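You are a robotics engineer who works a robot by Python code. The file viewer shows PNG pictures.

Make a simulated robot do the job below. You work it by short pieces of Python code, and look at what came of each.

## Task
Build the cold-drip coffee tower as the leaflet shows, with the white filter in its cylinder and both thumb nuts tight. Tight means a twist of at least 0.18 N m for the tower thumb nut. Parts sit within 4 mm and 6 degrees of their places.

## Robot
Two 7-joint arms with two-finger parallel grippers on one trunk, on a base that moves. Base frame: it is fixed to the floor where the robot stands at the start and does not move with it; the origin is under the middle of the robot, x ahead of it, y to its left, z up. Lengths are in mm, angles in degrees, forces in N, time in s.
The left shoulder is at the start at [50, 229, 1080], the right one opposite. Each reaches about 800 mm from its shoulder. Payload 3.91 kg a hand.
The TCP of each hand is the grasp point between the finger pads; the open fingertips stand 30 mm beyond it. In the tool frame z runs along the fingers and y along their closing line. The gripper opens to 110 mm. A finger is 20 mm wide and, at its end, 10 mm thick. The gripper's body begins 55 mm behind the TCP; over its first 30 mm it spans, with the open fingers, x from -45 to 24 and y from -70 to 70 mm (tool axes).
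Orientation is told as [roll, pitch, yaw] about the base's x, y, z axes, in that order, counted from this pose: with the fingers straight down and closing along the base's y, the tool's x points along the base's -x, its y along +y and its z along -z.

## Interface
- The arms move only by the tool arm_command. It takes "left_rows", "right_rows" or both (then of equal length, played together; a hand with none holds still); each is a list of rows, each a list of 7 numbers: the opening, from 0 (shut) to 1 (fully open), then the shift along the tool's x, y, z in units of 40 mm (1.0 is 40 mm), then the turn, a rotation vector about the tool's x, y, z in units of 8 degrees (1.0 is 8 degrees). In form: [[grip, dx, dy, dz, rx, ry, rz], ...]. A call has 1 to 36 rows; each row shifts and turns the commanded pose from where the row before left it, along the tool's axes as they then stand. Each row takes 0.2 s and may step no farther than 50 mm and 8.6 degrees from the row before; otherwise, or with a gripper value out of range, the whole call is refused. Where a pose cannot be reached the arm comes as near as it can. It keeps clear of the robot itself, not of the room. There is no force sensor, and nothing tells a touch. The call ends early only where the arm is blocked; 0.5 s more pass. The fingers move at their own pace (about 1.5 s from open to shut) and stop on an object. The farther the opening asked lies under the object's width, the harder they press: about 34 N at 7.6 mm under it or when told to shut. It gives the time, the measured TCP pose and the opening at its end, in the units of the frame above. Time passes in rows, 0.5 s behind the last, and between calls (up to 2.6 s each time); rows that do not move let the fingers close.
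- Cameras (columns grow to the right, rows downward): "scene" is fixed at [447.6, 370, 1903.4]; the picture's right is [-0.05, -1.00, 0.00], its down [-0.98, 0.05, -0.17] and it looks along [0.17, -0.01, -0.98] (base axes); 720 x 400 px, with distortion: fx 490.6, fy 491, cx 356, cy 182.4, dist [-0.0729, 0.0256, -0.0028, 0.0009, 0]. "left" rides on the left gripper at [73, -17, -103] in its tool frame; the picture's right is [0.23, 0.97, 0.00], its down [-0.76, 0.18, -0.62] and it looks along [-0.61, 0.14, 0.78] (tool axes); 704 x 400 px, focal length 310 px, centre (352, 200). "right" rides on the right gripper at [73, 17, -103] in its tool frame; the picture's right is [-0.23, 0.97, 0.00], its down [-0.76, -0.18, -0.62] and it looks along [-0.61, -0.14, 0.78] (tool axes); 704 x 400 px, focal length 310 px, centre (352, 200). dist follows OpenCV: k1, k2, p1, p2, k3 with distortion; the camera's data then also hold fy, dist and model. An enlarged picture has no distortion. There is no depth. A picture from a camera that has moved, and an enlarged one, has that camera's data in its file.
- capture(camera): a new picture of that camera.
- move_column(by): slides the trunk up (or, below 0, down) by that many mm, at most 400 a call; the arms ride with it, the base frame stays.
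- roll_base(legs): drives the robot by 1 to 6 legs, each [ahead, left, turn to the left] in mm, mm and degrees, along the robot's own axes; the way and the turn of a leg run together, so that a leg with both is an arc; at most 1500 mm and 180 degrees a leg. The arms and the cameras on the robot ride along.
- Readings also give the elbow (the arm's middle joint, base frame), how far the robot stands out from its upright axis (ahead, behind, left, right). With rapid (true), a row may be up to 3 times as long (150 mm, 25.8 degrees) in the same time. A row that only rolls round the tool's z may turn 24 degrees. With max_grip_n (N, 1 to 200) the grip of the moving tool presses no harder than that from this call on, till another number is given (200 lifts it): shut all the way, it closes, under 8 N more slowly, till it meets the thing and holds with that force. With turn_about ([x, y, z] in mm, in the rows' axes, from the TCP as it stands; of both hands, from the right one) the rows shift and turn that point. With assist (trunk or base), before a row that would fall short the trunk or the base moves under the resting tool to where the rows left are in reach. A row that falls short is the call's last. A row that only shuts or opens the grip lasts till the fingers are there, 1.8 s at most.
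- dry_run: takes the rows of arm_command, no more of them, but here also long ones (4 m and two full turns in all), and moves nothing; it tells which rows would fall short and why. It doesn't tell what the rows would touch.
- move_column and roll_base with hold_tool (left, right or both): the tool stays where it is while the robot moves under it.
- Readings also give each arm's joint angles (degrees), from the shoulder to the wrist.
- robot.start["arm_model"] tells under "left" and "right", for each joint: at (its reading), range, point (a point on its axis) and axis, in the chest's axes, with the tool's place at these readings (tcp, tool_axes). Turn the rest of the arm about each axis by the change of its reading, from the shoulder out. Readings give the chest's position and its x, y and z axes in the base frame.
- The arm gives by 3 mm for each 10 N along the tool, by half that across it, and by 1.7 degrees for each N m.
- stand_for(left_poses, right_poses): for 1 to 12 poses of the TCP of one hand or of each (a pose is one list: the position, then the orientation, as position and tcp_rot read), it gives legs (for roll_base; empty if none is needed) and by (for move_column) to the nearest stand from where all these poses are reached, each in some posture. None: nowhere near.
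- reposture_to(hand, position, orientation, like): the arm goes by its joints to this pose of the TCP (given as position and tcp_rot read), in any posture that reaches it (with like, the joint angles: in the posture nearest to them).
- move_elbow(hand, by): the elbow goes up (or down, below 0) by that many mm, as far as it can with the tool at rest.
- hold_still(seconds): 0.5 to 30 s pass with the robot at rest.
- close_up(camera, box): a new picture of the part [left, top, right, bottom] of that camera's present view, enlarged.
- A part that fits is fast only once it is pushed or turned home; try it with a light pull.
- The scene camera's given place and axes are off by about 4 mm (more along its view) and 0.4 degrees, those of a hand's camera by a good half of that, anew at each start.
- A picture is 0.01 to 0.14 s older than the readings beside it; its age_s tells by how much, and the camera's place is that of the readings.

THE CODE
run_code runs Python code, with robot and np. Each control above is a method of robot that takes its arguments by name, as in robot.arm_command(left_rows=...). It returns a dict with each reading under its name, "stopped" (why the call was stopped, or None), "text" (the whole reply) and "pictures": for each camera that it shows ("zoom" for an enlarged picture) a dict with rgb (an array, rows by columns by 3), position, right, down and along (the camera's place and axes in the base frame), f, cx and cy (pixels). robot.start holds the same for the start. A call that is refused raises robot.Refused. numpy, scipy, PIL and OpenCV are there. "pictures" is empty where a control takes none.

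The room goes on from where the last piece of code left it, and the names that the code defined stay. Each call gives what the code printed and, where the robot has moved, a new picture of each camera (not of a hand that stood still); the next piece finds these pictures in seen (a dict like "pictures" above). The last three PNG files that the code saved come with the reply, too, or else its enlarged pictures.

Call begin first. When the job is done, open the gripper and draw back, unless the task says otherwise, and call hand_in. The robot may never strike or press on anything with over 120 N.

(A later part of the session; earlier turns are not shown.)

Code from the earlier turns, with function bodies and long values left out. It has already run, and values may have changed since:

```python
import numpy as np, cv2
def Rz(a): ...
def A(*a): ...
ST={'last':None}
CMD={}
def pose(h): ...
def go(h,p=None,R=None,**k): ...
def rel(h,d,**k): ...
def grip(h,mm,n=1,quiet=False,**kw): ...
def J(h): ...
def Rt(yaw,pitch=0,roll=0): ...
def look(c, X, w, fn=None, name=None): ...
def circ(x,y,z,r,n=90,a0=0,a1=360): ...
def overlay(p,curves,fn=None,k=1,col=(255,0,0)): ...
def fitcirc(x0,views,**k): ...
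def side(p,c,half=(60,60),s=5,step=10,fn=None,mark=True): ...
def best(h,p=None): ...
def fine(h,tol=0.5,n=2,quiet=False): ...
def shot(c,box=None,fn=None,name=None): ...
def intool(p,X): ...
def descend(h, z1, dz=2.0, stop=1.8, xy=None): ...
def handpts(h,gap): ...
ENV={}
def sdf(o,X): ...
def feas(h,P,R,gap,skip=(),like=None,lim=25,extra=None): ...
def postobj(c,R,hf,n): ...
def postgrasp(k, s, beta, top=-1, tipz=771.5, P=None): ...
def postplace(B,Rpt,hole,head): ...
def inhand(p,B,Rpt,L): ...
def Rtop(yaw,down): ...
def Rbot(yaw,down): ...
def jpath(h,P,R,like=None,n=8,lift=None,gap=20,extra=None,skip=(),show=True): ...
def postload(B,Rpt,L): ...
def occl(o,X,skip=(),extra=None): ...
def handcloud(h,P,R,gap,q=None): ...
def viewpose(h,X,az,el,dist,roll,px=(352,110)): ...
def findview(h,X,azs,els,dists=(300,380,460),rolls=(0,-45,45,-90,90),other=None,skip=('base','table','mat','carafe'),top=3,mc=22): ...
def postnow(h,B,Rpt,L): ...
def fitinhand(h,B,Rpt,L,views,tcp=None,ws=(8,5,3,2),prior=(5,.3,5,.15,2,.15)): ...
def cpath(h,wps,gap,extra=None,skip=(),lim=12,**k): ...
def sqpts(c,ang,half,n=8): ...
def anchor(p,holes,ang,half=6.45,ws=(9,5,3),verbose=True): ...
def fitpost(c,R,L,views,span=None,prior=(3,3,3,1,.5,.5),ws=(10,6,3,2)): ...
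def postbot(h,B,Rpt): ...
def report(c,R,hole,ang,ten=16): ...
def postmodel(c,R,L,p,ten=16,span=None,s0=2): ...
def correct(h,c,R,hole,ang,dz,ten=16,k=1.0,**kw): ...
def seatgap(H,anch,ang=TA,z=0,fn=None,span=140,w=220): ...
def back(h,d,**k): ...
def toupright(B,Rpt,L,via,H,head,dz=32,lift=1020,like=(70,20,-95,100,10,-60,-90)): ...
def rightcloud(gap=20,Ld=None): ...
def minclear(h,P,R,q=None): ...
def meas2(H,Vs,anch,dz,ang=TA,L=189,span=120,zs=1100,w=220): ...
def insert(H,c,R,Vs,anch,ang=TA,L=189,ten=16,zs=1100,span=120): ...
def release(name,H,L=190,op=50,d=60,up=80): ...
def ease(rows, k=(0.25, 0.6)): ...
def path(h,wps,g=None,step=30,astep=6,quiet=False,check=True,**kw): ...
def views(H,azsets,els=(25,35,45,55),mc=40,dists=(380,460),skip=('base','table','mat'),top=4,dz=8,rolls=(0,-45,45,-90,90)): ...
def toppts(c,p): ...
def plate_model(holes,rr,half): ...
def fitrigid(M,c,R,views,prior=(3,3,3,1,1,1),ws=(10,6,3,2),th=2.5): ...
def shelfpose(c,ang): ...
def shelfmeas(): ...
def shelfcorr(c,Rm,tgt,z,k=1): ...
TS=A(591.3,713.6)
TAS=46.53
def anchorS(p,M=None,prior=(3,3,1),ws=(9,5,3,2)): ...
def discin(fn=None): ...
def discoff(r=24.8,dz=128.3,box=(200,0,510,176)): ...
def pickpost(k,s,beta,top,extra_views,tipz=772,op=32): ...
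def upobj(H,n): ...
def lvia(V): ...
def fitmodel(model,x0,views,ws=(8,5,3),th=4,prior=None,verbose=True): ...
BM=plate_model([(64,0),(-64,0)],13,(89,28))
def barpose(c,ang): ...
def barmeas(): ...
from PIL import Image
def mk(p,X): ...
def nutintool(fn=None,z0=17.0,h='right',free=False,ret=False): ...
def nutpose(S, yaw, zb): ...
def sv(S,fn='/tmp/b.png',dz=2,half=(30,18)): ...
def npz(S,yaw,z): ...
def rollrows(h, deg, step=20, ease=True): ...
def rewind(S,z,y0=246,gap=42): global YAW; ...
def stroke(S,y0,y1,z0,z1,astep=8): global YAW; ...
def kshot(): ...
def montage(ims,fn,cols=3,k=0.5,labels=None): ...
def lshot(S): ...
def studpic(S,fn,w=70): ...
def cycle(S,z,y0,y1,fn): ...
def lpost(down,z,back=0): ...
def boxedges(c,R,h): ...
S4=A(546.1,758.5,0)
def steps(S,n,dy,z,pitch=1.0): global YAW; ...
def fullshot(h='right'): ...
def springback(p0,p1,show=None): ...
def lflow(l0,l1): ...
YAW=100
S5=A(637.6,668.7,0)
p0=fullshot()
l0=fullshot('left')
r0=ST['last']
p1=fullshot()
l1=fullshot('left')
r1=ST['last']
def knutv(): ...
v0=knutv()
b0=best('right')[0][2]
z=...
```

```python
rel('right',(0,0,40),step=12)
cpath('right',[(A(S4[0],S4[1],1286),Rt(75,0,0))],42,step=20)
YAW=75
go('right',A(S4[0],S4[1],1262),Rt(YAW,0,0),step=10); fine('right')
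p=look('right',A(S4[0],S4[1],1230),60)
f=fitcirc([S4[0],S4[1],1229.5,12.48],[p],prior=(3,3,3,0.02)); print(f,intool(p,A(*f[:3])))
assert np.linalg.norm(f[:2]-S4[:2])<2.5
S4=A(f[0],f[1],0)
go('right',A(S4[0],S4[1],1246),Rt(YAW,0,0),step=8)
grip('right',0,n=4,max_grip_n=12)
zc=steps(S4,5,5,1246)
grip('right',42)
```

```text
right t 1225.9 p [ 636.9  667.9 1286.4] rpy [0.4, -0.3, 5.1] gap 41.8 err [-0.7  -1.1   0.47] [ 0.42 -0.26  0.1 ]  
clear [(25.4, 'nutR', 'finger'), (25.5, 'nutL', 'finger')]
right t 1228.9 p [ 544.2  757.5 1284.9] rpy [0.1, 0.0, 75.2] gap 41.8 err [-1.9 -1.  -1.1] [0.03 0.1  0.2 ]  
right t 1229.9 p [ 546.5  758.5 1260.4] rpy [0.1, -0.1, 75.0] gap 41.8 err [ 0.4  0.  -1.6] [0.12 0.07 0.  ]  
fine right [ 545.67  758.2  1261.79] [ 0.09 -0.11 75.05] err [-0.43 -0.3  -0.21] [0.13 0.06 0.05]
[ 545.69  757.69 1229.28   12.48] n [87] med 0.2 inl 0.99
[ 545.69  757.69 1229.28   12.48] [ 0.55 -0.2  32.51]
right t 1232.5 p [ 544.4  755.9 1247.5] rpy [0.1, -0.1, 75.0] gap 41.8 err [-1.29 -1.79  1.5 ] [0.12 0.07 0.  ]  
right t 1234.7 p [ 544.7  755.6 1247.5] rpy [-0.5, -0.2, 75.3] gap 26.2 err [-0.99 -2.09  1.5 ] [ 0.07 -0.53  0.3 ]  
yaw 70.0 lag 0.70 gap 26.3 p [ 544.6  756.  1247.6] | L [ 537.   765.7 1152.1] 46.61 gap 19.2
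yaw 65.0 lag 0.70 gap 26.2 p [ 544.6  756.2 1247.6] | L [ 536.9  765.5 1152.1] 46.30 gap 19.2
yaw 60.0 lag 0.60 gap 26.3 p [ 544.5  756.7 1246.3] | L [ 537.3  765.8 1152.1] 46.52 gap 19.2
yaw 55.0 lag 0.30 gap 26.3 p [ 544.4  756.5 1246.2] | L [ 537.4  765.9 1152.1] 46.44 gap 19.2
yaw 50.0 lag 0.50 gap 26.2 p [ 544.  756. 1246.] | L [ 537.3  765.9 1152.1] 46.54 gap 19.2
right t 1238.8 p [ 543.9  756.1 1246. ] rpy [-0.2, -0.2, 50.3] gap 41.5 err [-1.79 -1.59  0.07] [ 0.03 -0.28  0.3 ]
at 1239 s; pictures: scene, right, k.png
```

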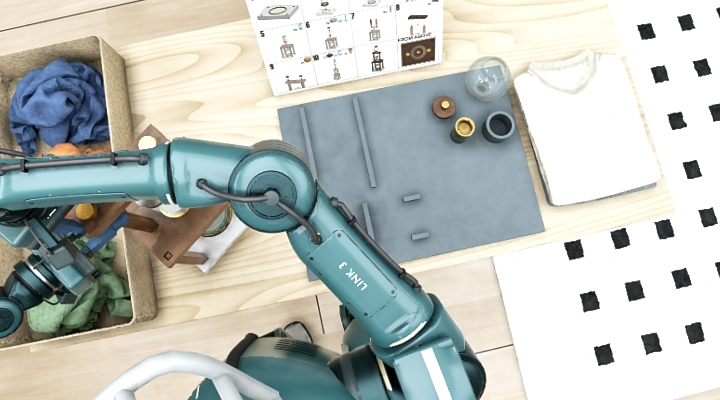

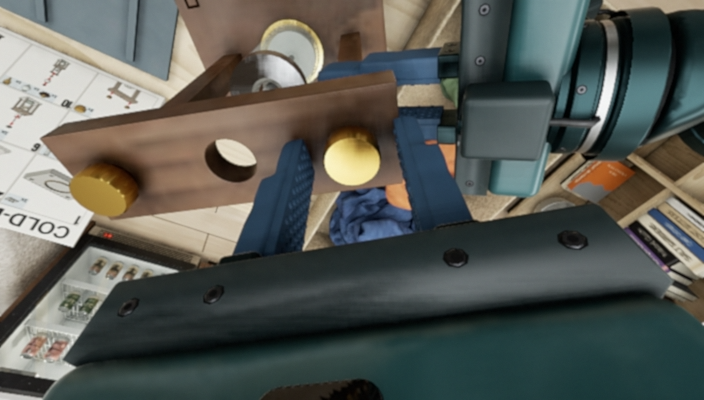

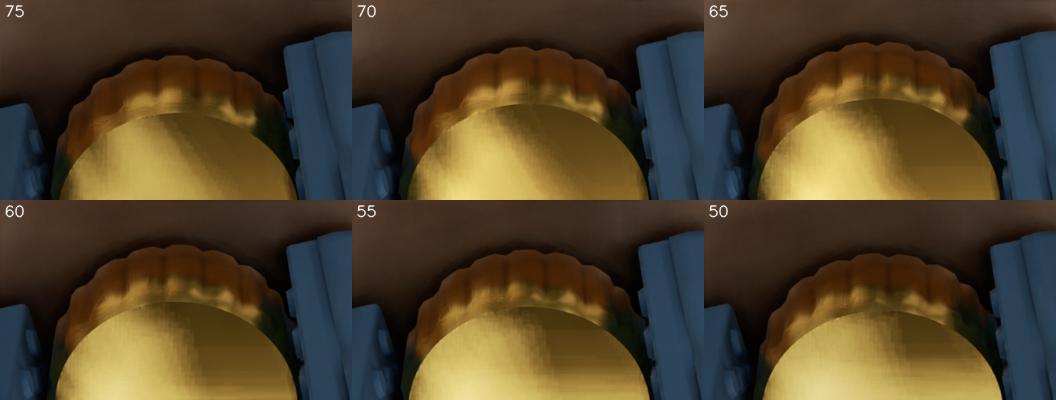

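```python
rel('right',(0,0,45),step=12)
grip('left',60,max_grip_n=200)
path('left',[lpost(20,1148,30),lpost(20,1148,80)],step=12)
grip('left',110)
cpath('left',[lpost(27,1165,130),(A(418,903,1282),Rt(-43.47,-54.4,0))],110,step=20)
grip('right',76,max_grip_n=200)
cpath('right',[(A(*TS,1290),Rt(136.5,0,0))],76,step=20)
fine('right')
p=shot('right')
res=fitrigid(BM,A(*TS,1212),Rz(TAS+90),[p]); print(res)
L=look('left',A(*TS,1215),150,fn='/tmp/a.png')
```

```text
right t 1240.1 p [ 543.1  755.7 1293.1] rpy [-0.2, -0.2, 50.3] gap 41.5 err [-2.59 -1.99  2.17] [ 0.03 -0.28  0.3 ]  
left t 1241.0 p [ 537.5  766.1 1152. ] rpy [0.6, -70.1, -44.0] gap 60.0 err [ 1.51  0.07 -0.45] [ 0.08 -0.21  0.03]  
left t 1243.0 p [ 481.1  816.9 1179.3] rpy [0.5, -69.9, -43.9] gap 60.0 err [-0.33 -0.85 -0.51] [ 0.19 -0.05  0.04]  
left t 1244.0 p [ 481.4  817.2 1179.4] rpy [0.6, -69.9, -43.9] gap 109.9 err [-0.03 -0.55 -0.41] [ 0.22 -0.07  0.13]  
clear []
left t 1246.6 p [ 417.9  901.1 1282.9] rpy [0.6, -54.6, -43.8] gap 109.9 err [-0.1 -1.9  0.9] [ 0.11 -0.39  0.16]  
right t 1247.3 p [ 543.3  755.7 1292.9] rpy [-0.2, -0.2, 50.3] gap 75.4 err [-2.39 -1.99  1.97] [ 0.03 -0.28  0.3 ]  
clear []
right t 1251.2 p [ 590.   712.3 1290.5] rpy [-0.2, -0.2, 136.8] gap 75.4 err [-1.3 -1.3  0.5] [0.28 0.01 0.3 ]  
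fine right [ 591.21  714.36 1289.77] [  0.13   0.18 136.64] err [-0.09  0.76 -0.23] [-0.22 -0.04  0.14]
[ 0.43  0.77 -1.76  0.08  0.04 -0.34] n [102] med 0.3 inl 0.92
c [ 591.73  714.37 1210.24] rpy [ -0.04  -0.08 136.19]
(array([ 591.73,  714.37, 1210.24]), array([[-0.72, -0.69,  0.  ],
       [ 0.69, -0.72, -0.  ],
       [ 0.  , -0.  ,  1.  ]]), array([[ 544.  ,  766.46, 1210.34],
       [ 542.95,  765.36, 1210.34],
       [ 541.9 ,  764.27, 1210.34],
       [ 540.85,  763.17, 1210.34],
       [ 539.8 ,  762.08, 1210.34],
       [ 538.75,  760.99, 1210.34],
       [ 537.7 ,  759.89, 1210.34],
       [ 537.76,  757.13, 1210.33],
       [ 538.85,  756.08, 1210.33],
       [ 539.95,  755.03, 1210.33],
       [ 541.04,  753.98, 1210.33],
       [ 542.14,  752.93, 1210.32],
       [ 543.23,  751.88, 1210.32],
       [ 544.33,  750.83, 1210.32],
       [ 547.08,  750.89, 1210.32],
       [ 548.13,  751.99, 1210.32],
       [ 549.18,  753.08, 1210.32],
       [ 550.23,  754.18, 1210.32],
       [ 551.28,  755.27, 1210.32],
       [ 552.33,  756.36, 1210.32],
       [ 553.38,  757.46, 1210.32],
       [ 553.33,  760.22, 1210.33],
       [ 552.23,  761.27, 1210.33],
       [ 551.14,  762.32, 1210.33],
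       [ 550.04,  763.37, 1210.33],
       [ 548.95,  764.42, 1210.34],
       [ 547.85,  765.47, 1210.34],
       [ 546.76,  766.52, 1210.34],
       [ 636.37,  677.85, 1210.16],
       [ 635.32,  676.75, 1210.15],
       [ 634.27,  675.66, 1210.15],
       [ 633.22,  674.56, 1210.15],
       [ 632.17,  673.47, 1210.15],
       [ 631.12,  672.37, 1210.15],
       [ 630.07,  671.28, 1210.15],
       [ 630.13,  668.52, 1210.15],
       [ 631.22,  667.47, 1210.14],
       [ 632.32,  666.42, 1210.14],
       [ 633.41,  665.37, 1210.14],
       [ 634.51,  664.32, 1210.14],
       [ 635.6 ,  663.27, 1210.13],
       [ 636.69,  662.22, 1210.13],
       [ 639.45,  662.28, 1210.13],
       [ 640.5 ,  663.37, 1210.13],
       [ 641.55,  664.47, 1210.13],
       [ 642.6 ,  665.56, 1210.13],
       [ 643.65,  666.66, 1210.13],
       [ 644.7 ,  667.75, 1210.14],
       [ 645.75,  668.85, 1210.14],
       [ 645.69,  671.6 , 1210.14],
       [ 644.6 ,  672.65, 1210.14],
       [ 643.5 ,  673.7 , 1210.14],
       [ 642.41,  674.75, 1210.15],
       [ 641.32,  675.8 , 1210.15],
       [ 640.22,  676.85, 1210.15],
       [ 639.13,  677.9 , 1210.15],
       [ 582.35,  723.37, 1210.26],
       [ 581.05,  721.79, 1210.25],
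       [ 580.02,  720.03, 1210.25],
       [ 579.28,  718.13, 1210.25],
       [ 578.85,  716.14, 1210.25],
       [ 578.73,  714.1 , 1210.24],
       [ 578.93,  712.07, 1210.24],
       [ 579.45,  710.1 , 1210.24],
       [ 580.27,  708.23, 1210.23],
       [ 581.37,  706.51, 1210.23],
       [ 582.73,  704.99, 1210.23],
       [ 584.31,  703.7 , 1210.23],
       [ 586.07,  702.67, 1210.22],
       [ 587.97,  701.92, 1210.22],
       [ 589.96,  701.49, 1210.22],
       [ 592.  ,  701.37, 1210.22],
       [ 594.03,  701.57, 1210.22],
       [ 596.  ,  702.09, 1210.22],
       [ 597.87,  702.91, 1210.22],
       [ 599.58,  704.01, 1210.22],
       [ 601.11,  705.37, 1210.22],
       [ 602.4 ,  706.95, 1210.22],
       [ 603.43,  708.71, 1210.22],
       [ 604.17,  710.61, 1210.22],
       [ 604.61,  712.6 , 1210.23],
       [ 604.72,  714.64, 1210.23],
       [ 604.52,  716.67, 1210.23],
       [ 604.  ,  718.64, 1210.23],
       [ 603.19,  720.51, 1210.24],
       [ 602.08,  722.23, 1210.24],
       [ 600.73,  723.75, 1210.24],
       [ 599.15,  725.04, 1210.25],
       [ 597.39,  726.07, 1210.25],
       [ 595.49,  726.81, 1210.25],
       [ 593.49,  727.25, 1210.25],
       [ 591.46,  727.37, 1210.26],
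       [ 589.43,  727.16, 1210.26],
       [ 587.45,  726.65, 1210.26],
       [ 585.59,  725.83, 1210.26],
       [ 583.87,  724.73, 1210.26],
       [ 544.95,  794.17, 1210.38],
       [ 542.62,  791.74, 1210.38],
       [ 540.3 ,  789.32, 1210.38],
       [ 537.97,  786.89, 1210.38],
       [ 535.64,  784.47, 1210.37],
       [ 533.32,  782.04, 1210.37],
       [ 530.99,  779.62, 1210.37],
       [ 528.67,  777.19, 1210.37],
       [ 526.34,  774.77, 1210.37],
       [ 524.01,  772.35, 1210.36],
       [ 521.69,  769.92, 1210.36],
       [ 519.36,  767.5 , 1210.36],
       [ 517.04,  765.07, 1210.36],
       [ 514.71,  762.65, 1210.35],
       [ 512.38,  760.22, 1210.35],
       [ 510.06,  757.8 , 1210.35],
       [ 514.54,  749.62, 1210.34],
       [ 522.25,  742.22, 1210.32],
       [ 529.95,  734.83, 1210.3 ],
       [ 537.66,  727.43, 1210.29],
       [ 545.37,  720.04, 1210.27],
       [ 553.08,  712.65, 1210.26],
       [ 560.78,  705.25, 1210.24],
       [ 568.49,  697.86, 1210.23],
       [ 576.2 ,  690.47, 1210.21],
       [ 583.9 ,  683.07, 1210.2 ],
       [ 591.61,  675.68, 1210.18],
       [ 599.32,  668.29, 1210.16],
       [ 607.02,  660.89, 1210.15],
       [ 614.73,  653.5 , 1210.13],
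       [ 622.44,  646.1 , 1210.12],
       [ 630.14,  638.71, 1210.1 ],
       [ 638.51,  634.57, 1210.09],
       [ 640.83,  636.99, 1210.09],
       [ 643.16,  639.42, 1210.09],
       [ 645.48,  641.84, 1210.1 ],
       [ 647.81,  644.27, 1210.1 ],
       [ 650.14,  646.69, 1210.1 ],
       [ 652.46,  649.12, 1210.1 ],
       [ 654.79,  651.54, 1210.11],
       [ 657.11,  653.97, 1210.11],
       [ 659.44,  656.39, 1210.11],
       [ 661.77,  658.82, 1210.11],
       [ 664.09,  661.24, 1210.11],
       [ 666.42,  663.67, 1210.12],
       [ 668.74,  666.09, 1210.12],
       [ 671.07,  668.52, 1210.12],
       [ 673.4 ,  670.94, 1210.12],
       [ 668.91,  679.12, 1210.14],
       [ 661.21,  686.52, 1210.15],
       [ 653.5 ,  693.91, 1210.17],
       [ 645.79,  701.3 , 1210.18],
       [ 638.09,  708.7 , 1210.2 ],
       [ 630.38,  716.09, 1210.21],
       [ 622.67,  723.48, 1210.23],
       [ 614.96,  730.88, 1210.25],
       [ 607.26,  738.27, 1210.26],
       [ 599.55,  745.66, 1210.28],
       [ 591.84,  753.06, 1210.29],
       [ 584.14,  760.45, 1210.31],
       [ 576.43,  767.85, 1210.32],
       [ 568.72,  775.24, 1210.34],
       [ 561.02,  782.63, 1210.36],
       [ 553.31,  790.03, 1210.37]]))
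at 1253 s; pictures: scene, right, left, a.png
```

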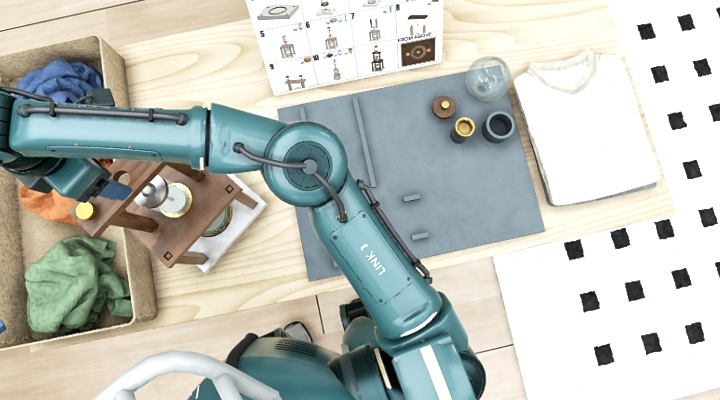

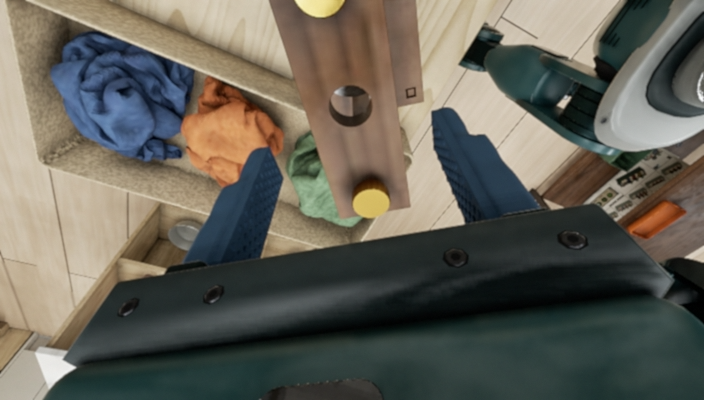

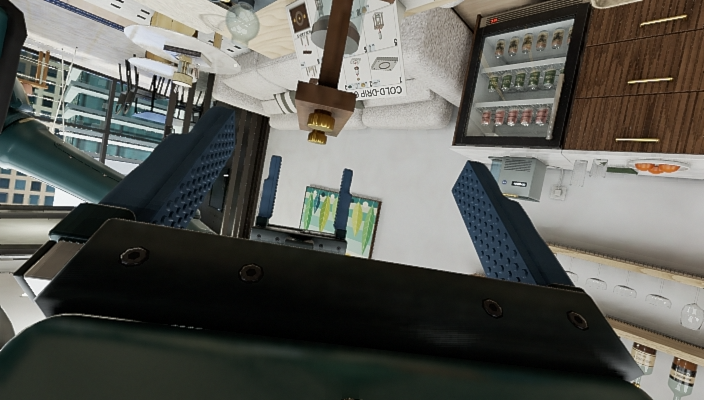

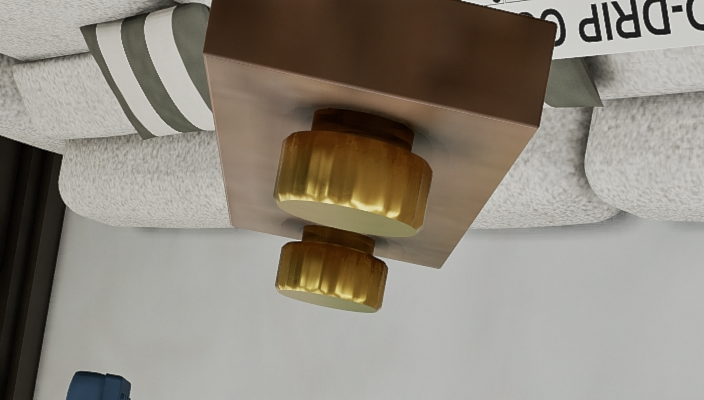

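```python
print(ENV['valve'],ENV['globe'],ENV['globe1'],ENV['lid'],ENV['lid1'],ENV['cylinder'])
for z in (1305,1325,1345): feas('right',A(*TS,z),Rt(136.5,0,0),44,like=A(113.9,4,-89,64,110,-102,-50))
cpath('right',[(A(690,520,1290),Rt(100,0,0)),(A(700,300,1080),Rt(40,0,0)),(A(735,135,930),Rt(0,-8,0))],76)
V1=look('right',A(754,120,830),110,fn='/tmp/a.png')
p=shot('right')
```

```text
('cyl', 754.1, 120.3, 768, 841, 22) ('cyl', 866, 58, 800, 885, 52) ('cyl', 866, 58, 768, 906, 29) ('cyl', 820.3, 153.4, 768, 790, 29) ('cyl', 820.3, 153.4, 768, 806, 9) ('cyl', 762, 31, 768, 813, 33)
right [ 591.3  713.6 1305. ] q [ 118.  -10.  -86.   55.  113. -105.  -50.] e 0.0 []
right [ 591.3  713.6 1325. ] q [ 120.  -11.  -85.   51.  114. -107.  -52.] e 0.0 []
right [ 591.3  713.6 1345. ] q [ 122.  -13.  -84.   46.  114. -110.  -54.] e 0.0 []
clear [(29.6, 'nutR', 'finger')]
right t 1259.1 p [734.8 134.9 930.4] rpy [0.0, -8.1, 0.0] gap 75.4 err [-0.2 -0.1  0.4] [ 0.  -0.1  0. ]
at 1259 s; pictures: scene, right, a.png
```

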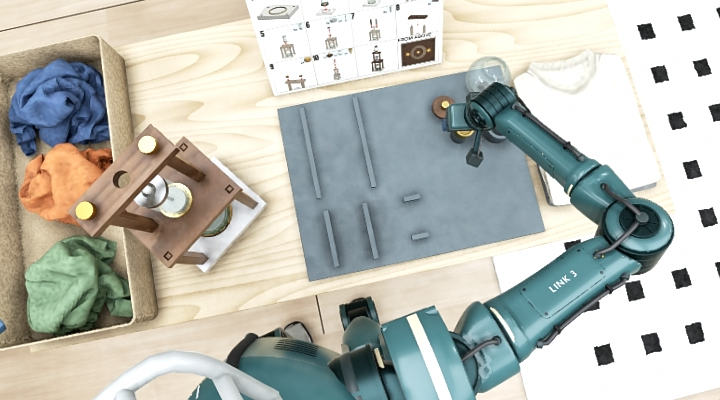

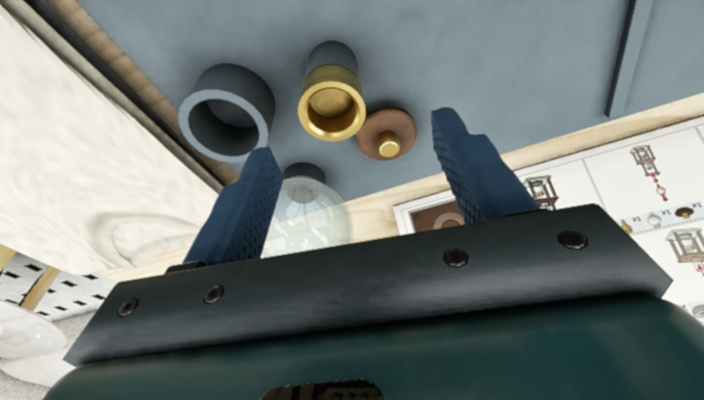

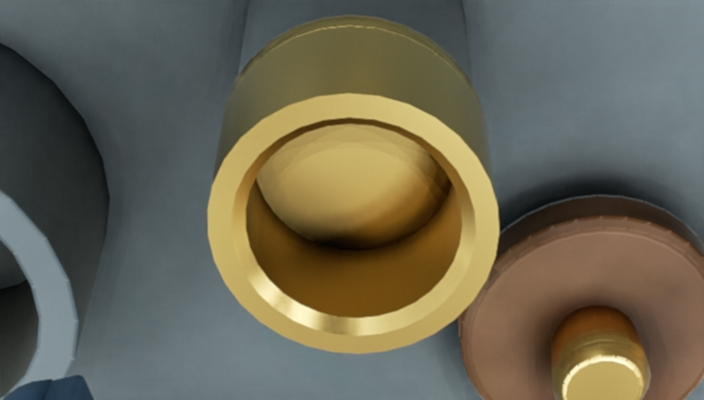

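```python
f=fitcirc([754.1,120.3,841,22],[V1],prior=(3,3,3,0.3)); print(f)
cpath('right',[(A(760,215,930),Rt(15,-35,0))],76)
grip('right',110)
p=shot('right')
V2=None
r=robot.close_up(camera='right',box=[230,60,520,225])
Image.fromarray(r['pictures']['zoom']['rgb'][::-1,::-1]).resize((1056,600),Image.LANCZOS).save('/tmp/a.png')
```

```text
[754.33 120.62 841.14  22.01] n [90] med 0.04 inl 1.0
[754.33 120.62 841.14  22.01]
clear []
right t 1261.2 p [759.6 215.2 928.9] rpy [-0.1, -35.0, 15.0] gap 75.4 err [-0.4  0.2 -1.1] [-0.08 -0.02 -0.06]  
right t 1262.2 p [759.5 215.1 928.8] rpy [-0.1, -35.0, 15.0] gap 109.3 err [-0.5  0.1 -1.2] [-0.08 -0.02 -0.06]
at 1262 s; pictures: scene, right, a.png
```

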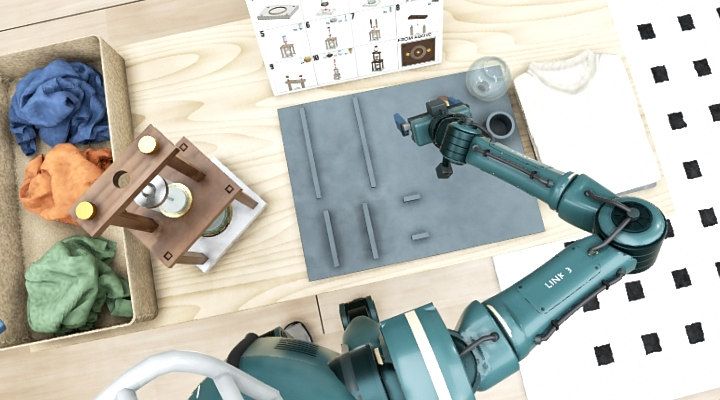

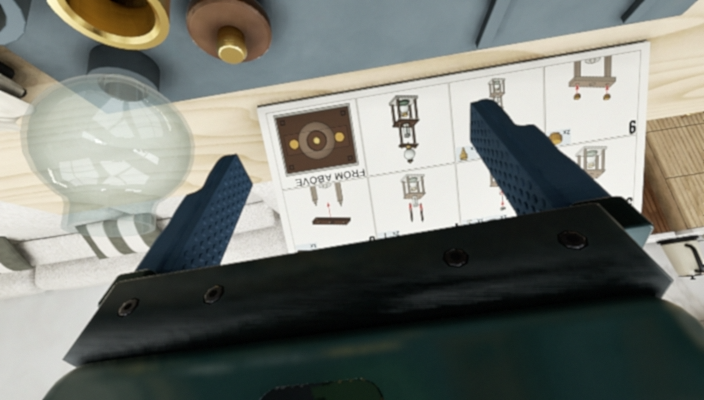

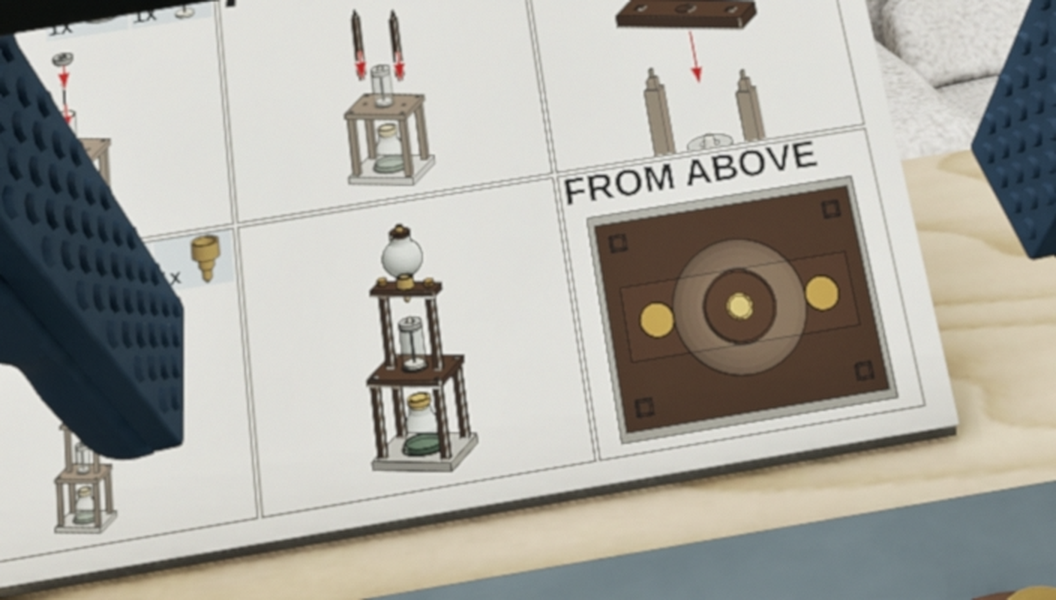

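```python
GB1=look('right',A(866,58,845),190,fn='/tmp/b.png')
side(GB1,A(866,58,845),half=(70,80),s=4,step=10,fn='/tmp/c.png')
VC=A(754.3,120.6,841.1)
grip('right',66)
for yaw in (0,20,45,70): feas('right',A(VC[0],VC[1],849),Rt(yaw,0,0),66,skip=('valve',),lim=40)
```

```text
right t 1263.2 p [759.6 215.1 928.9] rpy [-0.1, -35.0, 15.0] gap 65.6 err [-0.4  0.1 -1.1] [-0.08 -0.02 -0.06]  
right [754.3 120.6 849. ] q [  69.   68. -105.   73.   93.  -54.   23.] e 0.0 [(14.6, 'cylinder', 'finger'), (36.0, 'globe', 'body'), (39.7, 'lid', 'finger')]
right [754.3 120.6 849. ] q [  69.   68. -105.   73.   93.  -54.    3.] e 0.0 [(13.8, 'cylinder', 'finger'), (25.7, 'globe', 'body')]
right [754.3 120.6 849. ] q [  69.   68. -105.   73.   93.  -54.  -22.] e 0.0 [(21.7, 'cylinder', 'finger'), (22.8, 'globe', 'body'), (37.0, 'globe1', 'body')]
right [754.3 120.6 849. ] q [  68.   68. -105.   73.   93.  -54.  -47.] e 0.0 [(24.4, 'globe', 'body'), (32.9, 'lid', 'finger'), (37.1, 'lid1', 'finger'), (38.6, 'cylinder', 'finger'), (39.4, 'globe1', 'body')]
at 1263 s; pictures: scene, right, b.png, c.png
```

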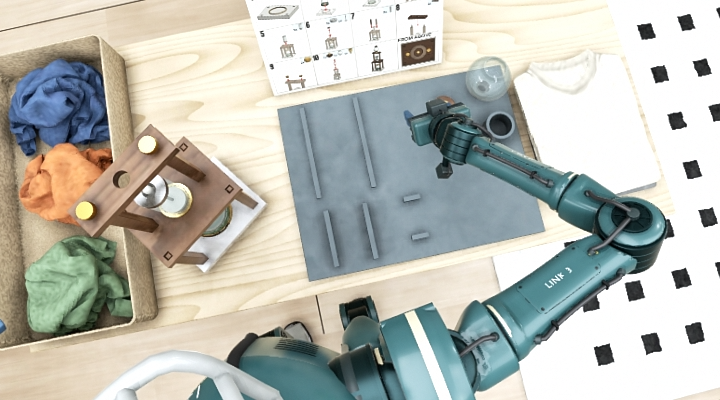

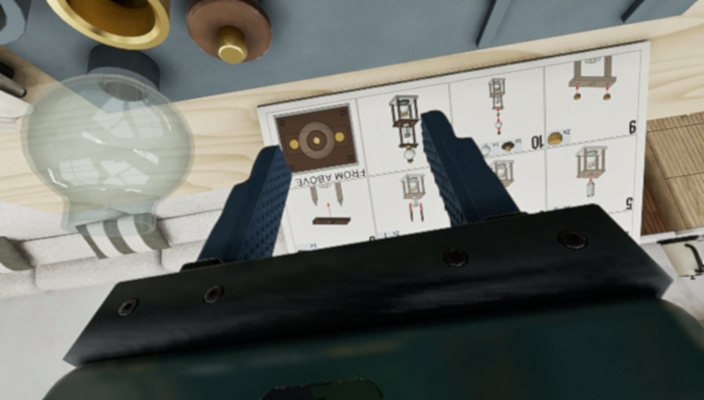

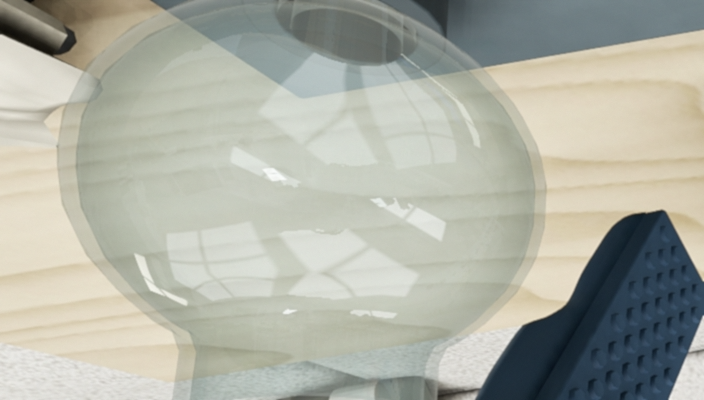

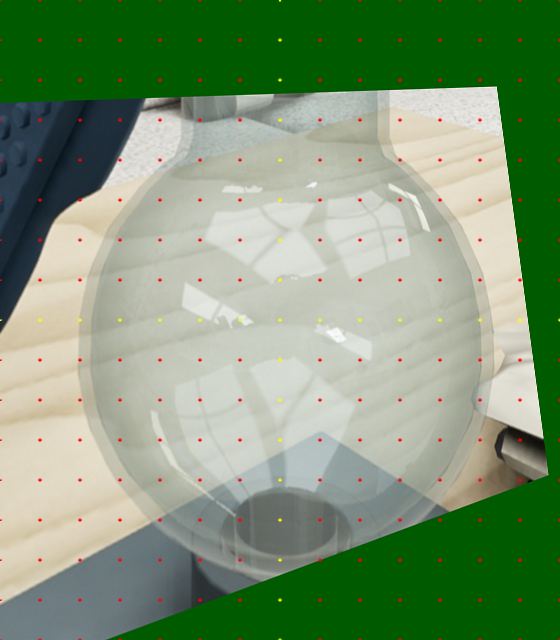

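```python
cpath('right',[(A(745,160,925),Rt(5,-10,0)),(A(VC[0],VC[1],885),Rt(0,0,0))],66,skip=('valve',),lim=10)
fine('right')
p=look('right',VC,90)
f=fitcirc([*VC,22.0],[p],prior=(3,3,3,0.02)); print(f,intool(p,A(*f[:3])))
f=fitcirc([*VC,22.0],[p,V1]); print(f,intool(p,A(*f[:3])))
overlay(p,[circ(*f)],fn='/tmp/a.png')
```

```text
clear []
right t 1265.5 p [754.7 121.8 885. ] rpy [0.2, 0.0, -0.2] gap 65.6 err [0.4 1.2 0. ] [ 0.2 -0.  -0.2]  
fine right [753.52 119.65 885.41] [ 0.08 -0.11 -0.04] err [-0.78 -0.95  0.41] [ 0.08 -0.11 -0.04]
[754.5  120.23 840.86  22.  ] n [90] med 0.25 inl 0.99
[754.5  120.23 840.86  22.  ] [-0.9   0.52 44.55]
[755.63 120.1  838.72  22.3 ] n [90, 90] med 0.49 inl 0.94
[755.63 120.1  838.72  22.3 ] [-2.03  0.39 46.7 ]
at 1267 s; pictures: scene, right, a.png
```

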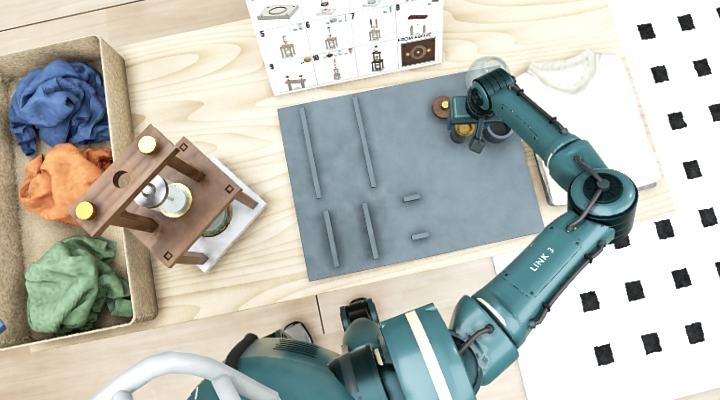

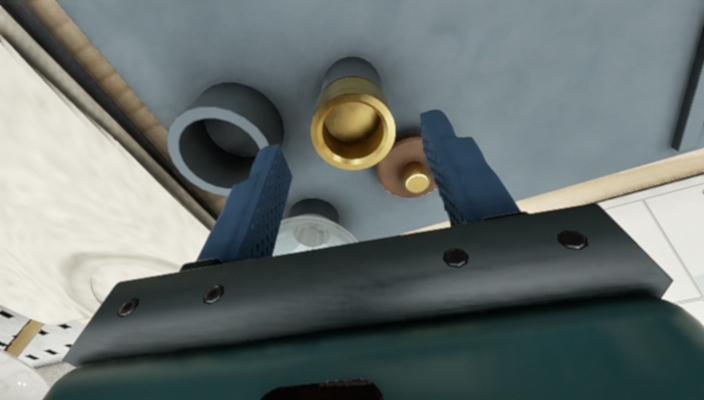

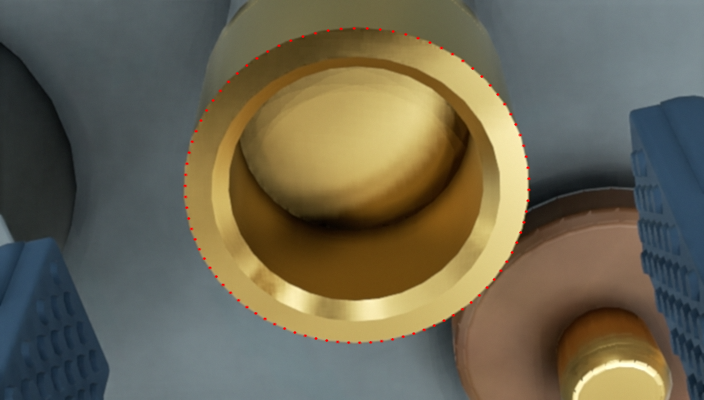

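```python
go('right',A(754.6,120.5,848.7),Rt(0,0,0),step=10)
fine('right')
def rimintool(r,z0,fn=None,w=90,free=True,h='right'):
    P,R=pose(h)[:2]
    p=look(h,P+R@A(0,0,z0),w)
    P,R=p['tcp'][:2]
    X=P+R@A(0,0,z0)
    f=fitcirc([X[0],X[1],X[2],r],[p],prior=(3,3,3 if free else 0.05,0.02 if free else 0.3))
    if fn: overlay(p,[circ(*f)],fn=fn)
    return intool(p,A(*f[:3])),f
print(rimintool(22,7.5,'/tmp/a.png'))
```

```text
right t 1268.1 p [754.1 121.2 847. ] rpy [0.1, -0.1, -0.2] gap 65.6 err [-0.5  0.7 -1.7] [ 0.1 -0.1 -0.2]  
fine right [755.09 120.87 848.69] [ 0.08 -0.11 -0.11] err [ 0.49  0.37 -0.01] [ 0.08 -0.11 -0.11]
[754.79 120.94 840.53  22.  ] n [90] med 0.23 inl 1.0
(array([0.32, 0.06, 8.16]), array([754.79, 120.94, 840.53,  22.  ]))
at 1269 s; pictures: scene, right, a.png
```

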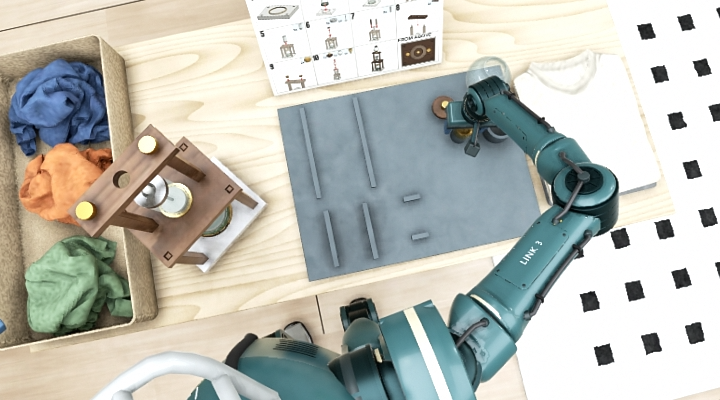

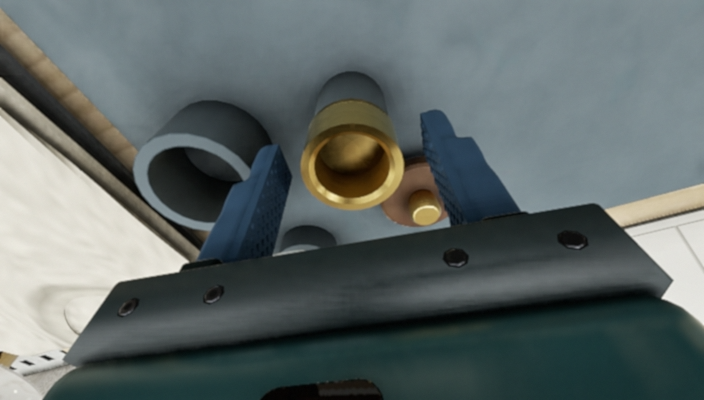

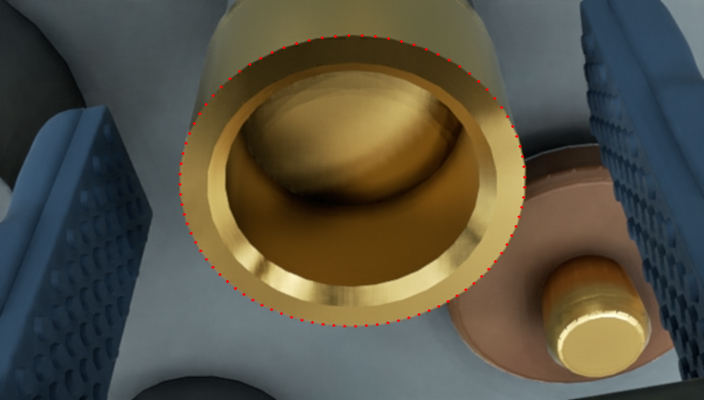

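```python
grip('right',49); grip('right',0,n=3)
print(rimintool(22,8.1))
rel('right',(0,0,15),step=5); robot.hold_still(seconds=2)
print(rimintool(22,8.1))
rel('right',(0,0,20),step=6); robot.hold_still(seconds=1)
print(rimintool(22,8.1))
rel('right',(0,0,30),step=8)
print(rimintool(22,8.1,'/tmp/a.png'))
```

```text
right t 1269.9 p [754.6 120.5 849.5] rpy [-0.1, -0.1, 0.3] gap 48.8 err [0.  0.  0.8] [-0.1 -0.1  0.3]  
right t 1270.9 p [754.5 120.5 849.5] rpy [-0.1, -0.1, 0.2] gap 43.2 err [-0.1  0.   0.8] [-0.1 -0.1  0.2]  
[754.62 120.9  840.76  22.  ] n [89] med 0.25 inl 0.93
(array([ 0.84, -0.11,  8.27]), array([754.62, 120.9 , 840.76,  22.  ]))
right t 1272.0 p [756.4 118.2 864.6] rpy [-0.1, -0.1, 0.3] gap 43.2 err [ 1.8 -2.3  0.9] [-0.1 -0.1  0.3]  
[755.35 119.04 856.57  22.  ] n [90] med 0.25 inl 0.92
(array([ 0.82, -0.11,  8.28]), array([755.35, 119.04, 856.57,  22.  ]))
right t 1275.0 p [754.2 121.1 884.2] rpy [-0.1, -0.1, 0.2] gap 43.2 err [-0.4  0.6  0.5] [-0.1 -0.1  0.2]  
[753.58 120.96 875.68  22.  ] n [88] med 0.25 inl 0.91
(array([ 0.84, -0.13,  8.24]), array([753.58, 120.96, 875.68,  22.  ]))
right t 1277.2 p [755.7 119.1 914.8] rpy [-0.1, -0.1, 0.2] gap 43.2 err [ 1.1 -1.4  1.1] [-0.1 -0.1  0.2]  
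[754.5  119.05 905.77  22.  ] n [90] med 0.28 inl 0.92
(array([ 0.83, -0.11,  8.31]), array([754.5 , 119.05, 905.77,  22.  ]))
at 1277 s; pictures: scene, right, a.png
```

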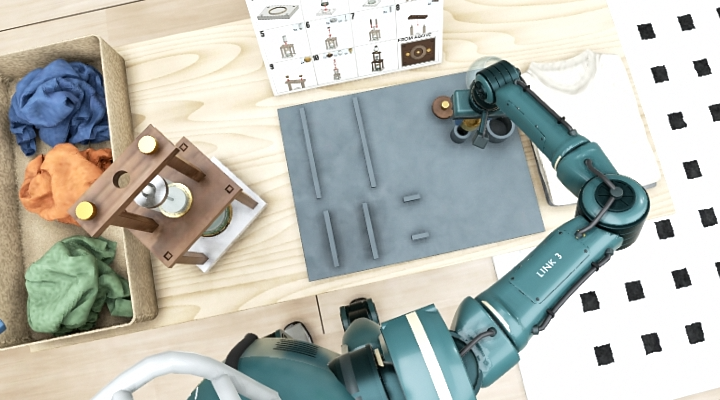

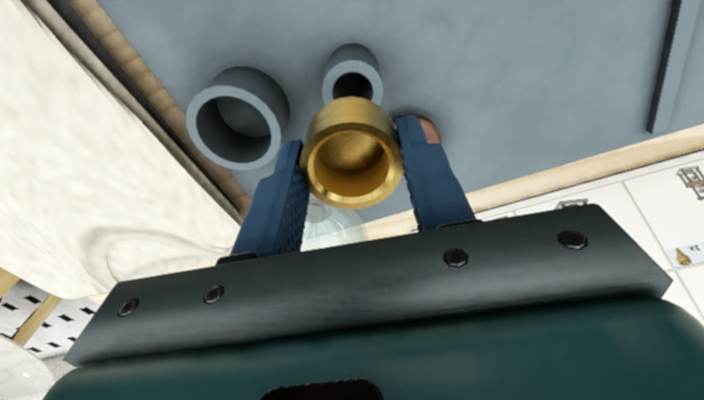

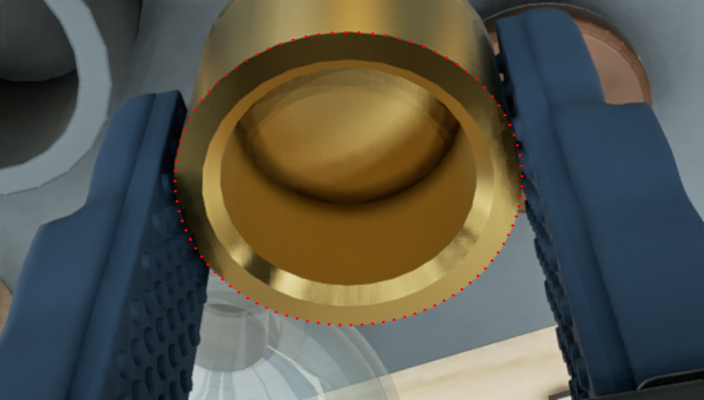

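```python
ENV['valve']=('cyl',754.3,120.5,768,814,20)
VO=A(0.83,-0.11,0)
BC=A(591.5,713.8,1212)
def vpose(C,yaw,z):
    R=Rt(yaw,0,0); return A(C[0],C[1],z)-R@VO,R
cpath('right',[(A(750,135,975),Rt(5,0,0)),(A(700,330,1140),Rt(50,0,0)),(A(680,520,1325),Rt(105,0,0)),vpose(BC,136.5,1325)],44,step=20)
fine('right'); J('right')
print(rimintool(22,8.3))
p=look('right',BC,70)
f=fitcirc([*BC,13.0],[p],prior=(3,3,0.5,0.3)); print(f,intool(p,A(*f[:3])))
overlay(p,[circ(*f)],fn='/tmp/a.png')
L=look('left',A(BC[0],BC[1],1265),260)
side(L,A(BC[0],BC[1],1265),half=(50,65),s=6,step=10,fn='/tmp/b.png')
```

```text
clear []
right t 1287.0 p [ 589.6  714.  1325. ] rpy [0.1, 0.0, 136.3] gap 43.2 err [-1.22 -0.29  0.  ] [-0.07  0.07 -0.2 ]  
fine right [ 590.61  714.17 1325.28] [  0.05  -0.04 136.37] err [-0.21 -0.13  0.28] [-0.01  0.06 -0.13]
right [120.4, -11.0, -87.2, 51.4, 116.1, -105.5, -52.0] elbow [546.0, 430.8, 1427.3] chest [205.2, 480.2, 1273.4]
[ 591.25  713.69 1316.94   22.  ] n [89] med 0.23 inl 0.96
(array([ 0.79, -0.1 ,  8.34]), array([ 591.25,  713.69, 1316.94,   22.  ]))
[ 591.44  713.51 1212.04   13.26] n [69] med 0.28 inl 0.81
[ 591.44  713.51 1212.04   13.26] [  1.12  -0.19 113.23]
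at 1289 s; pictures: scene, right, a.png, b.png
```

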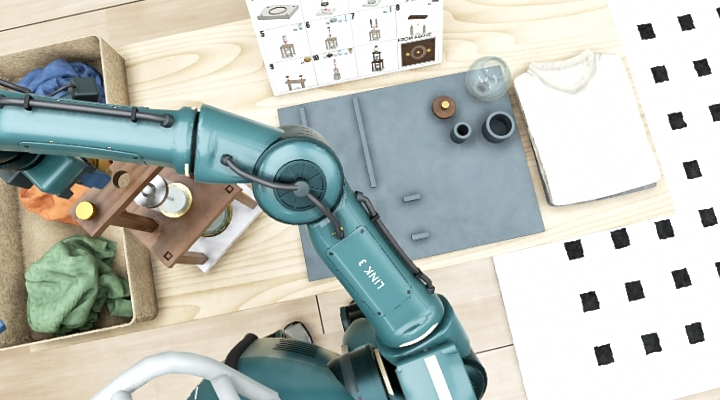

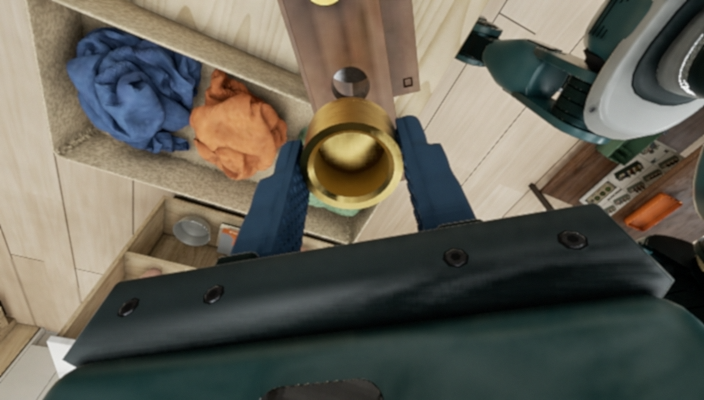

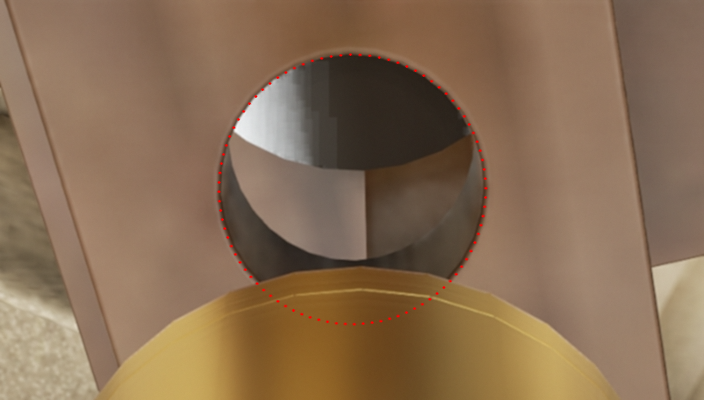

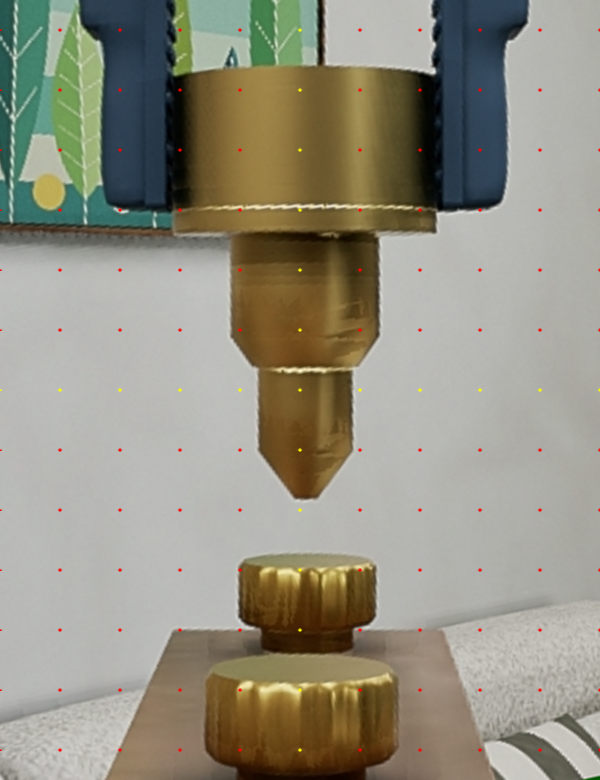

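```python
BC=A(591.4,713.6,1212)
path('right',[vpose(BC,136.5,1276)],step=8)
fine('right')
L=look('left',A(BC[0],BC[1],1235),200)
side(L,A(BC[0],BC[1],1235),half=(45,40),s=7,step=10,fn='/tmp/a.png')
lag=descend('right',1250,dz=3,stop=2.5)
print(lag,CMD['right'][0])
L=look('left',A(BC[0],BC[1],1235),200)
side(L,A(BC[0],BC[1],1235),half=(45,40),s=7,step=10,fn='/tmp/b.png')
```

```text
right t 1290.2 p [ 590.9  713.6 1275.6] rpy [0.1, 0.0, 136.4] gap 43.2 err [ 0.18 -0.49 -0.4 ] [-0.07  0.07 -0.1 ]  
fine right [ 590.8   714.74 1274.72] [  0.09   0.01 136.82] err [ 0.08  0.65 -1.28] [-0.07  0.05  0.32]
z 1273.0 err [-1.2  -0.17 -0.71] fk [-0.95 -0.29 -0.61] [-0.12 -0.02  0.39] 43.2 
z 1270.0 err [0.75 0.46 0.39] fk [ 0.52 -0.04 -0.05] [0.03 0.05 0.36] 43.2 
z 1267.0 err [ 0.18  0.68 -0.62] fk [ 0.36 -0.25  0.59] [-0.01  0.03  0.27] 43.2 
z 1264.0 err [ 0.36 -0.18 -0.35] fk [-0.09 -0.99 -0.43] [-0.02  0.02  0.42] 43.2 
z 1261.0 err [-0.21  0.57  0.13] fk [-0.78 -0.11 -0.08] [-0.09  0.    0.37] 43.2 
z 1258.0 err [ 0.34 -0.23  0.77] fk [-0.74 -0.49  0.66] [-0.09  0.01  0.37] 43.2 
z 1255.0 err [ 0.19  0.81 -0.76] fk [-0.98 -0.11  0.1 ] [-0.07 -0.04  0.41] 43.2 
z 1252.0 err [-0.88  0.96 -0.24] fk [-1.51 -0.11 -0.16] [-0.06 -0.11  0.35] 43.2 
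z 1250.0 err [-0.96  1.19 -0.67] fk [-1.24 -0.19 -0.13] [0.06 0.04 0.4 ] 43.2 
-0.6694341411448477 [ 590.72  714.09 1250.  ]
at 1297 s; pictures: scene, right, a.png, b.png
```

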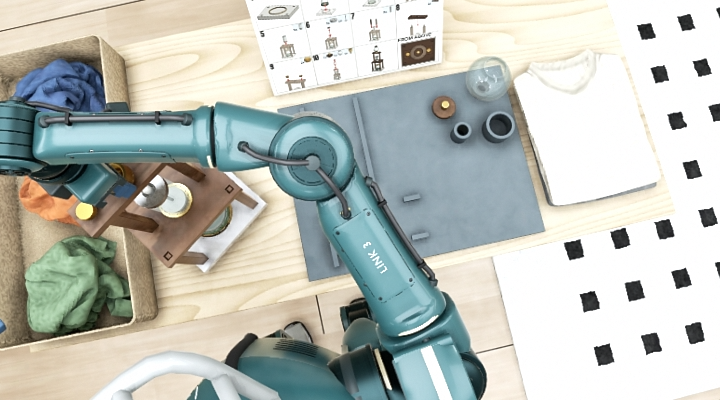

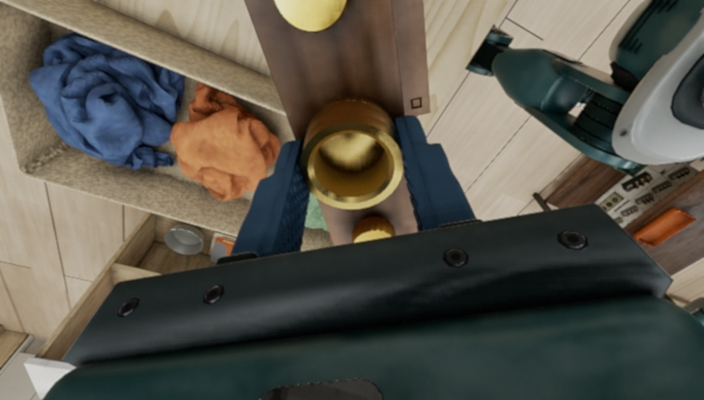

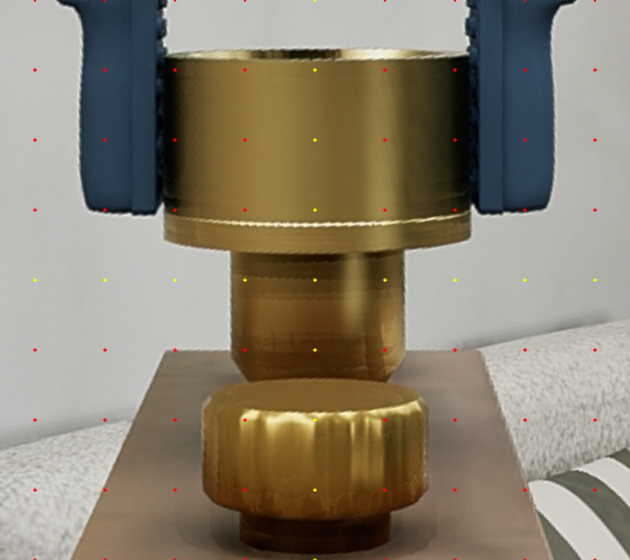

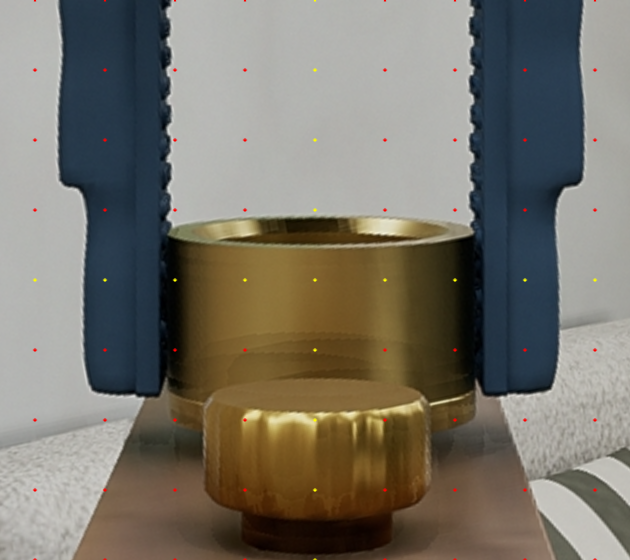

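```python
lag=descend('right',1241.5,dz=1.0,stop=3.3)
print(lag,CMD['right'][0]); print(rimintool(22,8.3))
L=look('left',A(BC[0],BC[1],1235),200)
side(L,A(BC[0],BC[1],1235),half=(45,40),s=7,step=10,fn='/tmp/b.png')
```

```text
z 1249.0 err [-0.88  1.19 -0.16] fk [-0.94  0.13  0.2 ] [0.06 0.04 0.4 ] 43.2 
z 1248.0 err [ 0.48  0.84 -0.28] fk [-0.4   0.02  0.6 ] [0.01 0.06 0.35] 43.2 
z 1247.0 err [0.3  0.7  0.68] fk [-0.44  0.34  0.93] [-0.01  0.02  0.37] 43.2 
z 1246.0 err [-1.45  0.89  0.28] fk [-0.73  0.2   0.37] [-0.05 -0.06  0.4 ] 43.2 
z 1245.0 err [-0.01 -0.23  1.14] fk [-1.12 -0.7   0.95] [0.09 0.02 0.33] 43.2 
z 1244.0 err [ 0.02 -0.18  2.07] fk [-1.46 -0.13  2.11] [ 0.16 -0.02  0.33] 43.2 
z 1243.0 err [-0.62  0.3   2.84] fk [-0.53 -0.64  3.39] [0.24 0.   0.32] 43.2 
z 1242.0 err [-0.7   0.26  3.85] fk [-0.62 -0.74  4.44] [ 0.25 -0.01  0.31] 43.2 
3.850509422131836 [ 590.72  714.09 1242.  ]
[ 590.75  713.82 1237.72   22.  ] n [89] med 0.25 inl 0.93
(array([ 0.93, -0.09,  8.13]), array([ 590.75,  713.82, 1237.72,   22.  ]))
at 1302 s; pictures: scene, right, b.png
```

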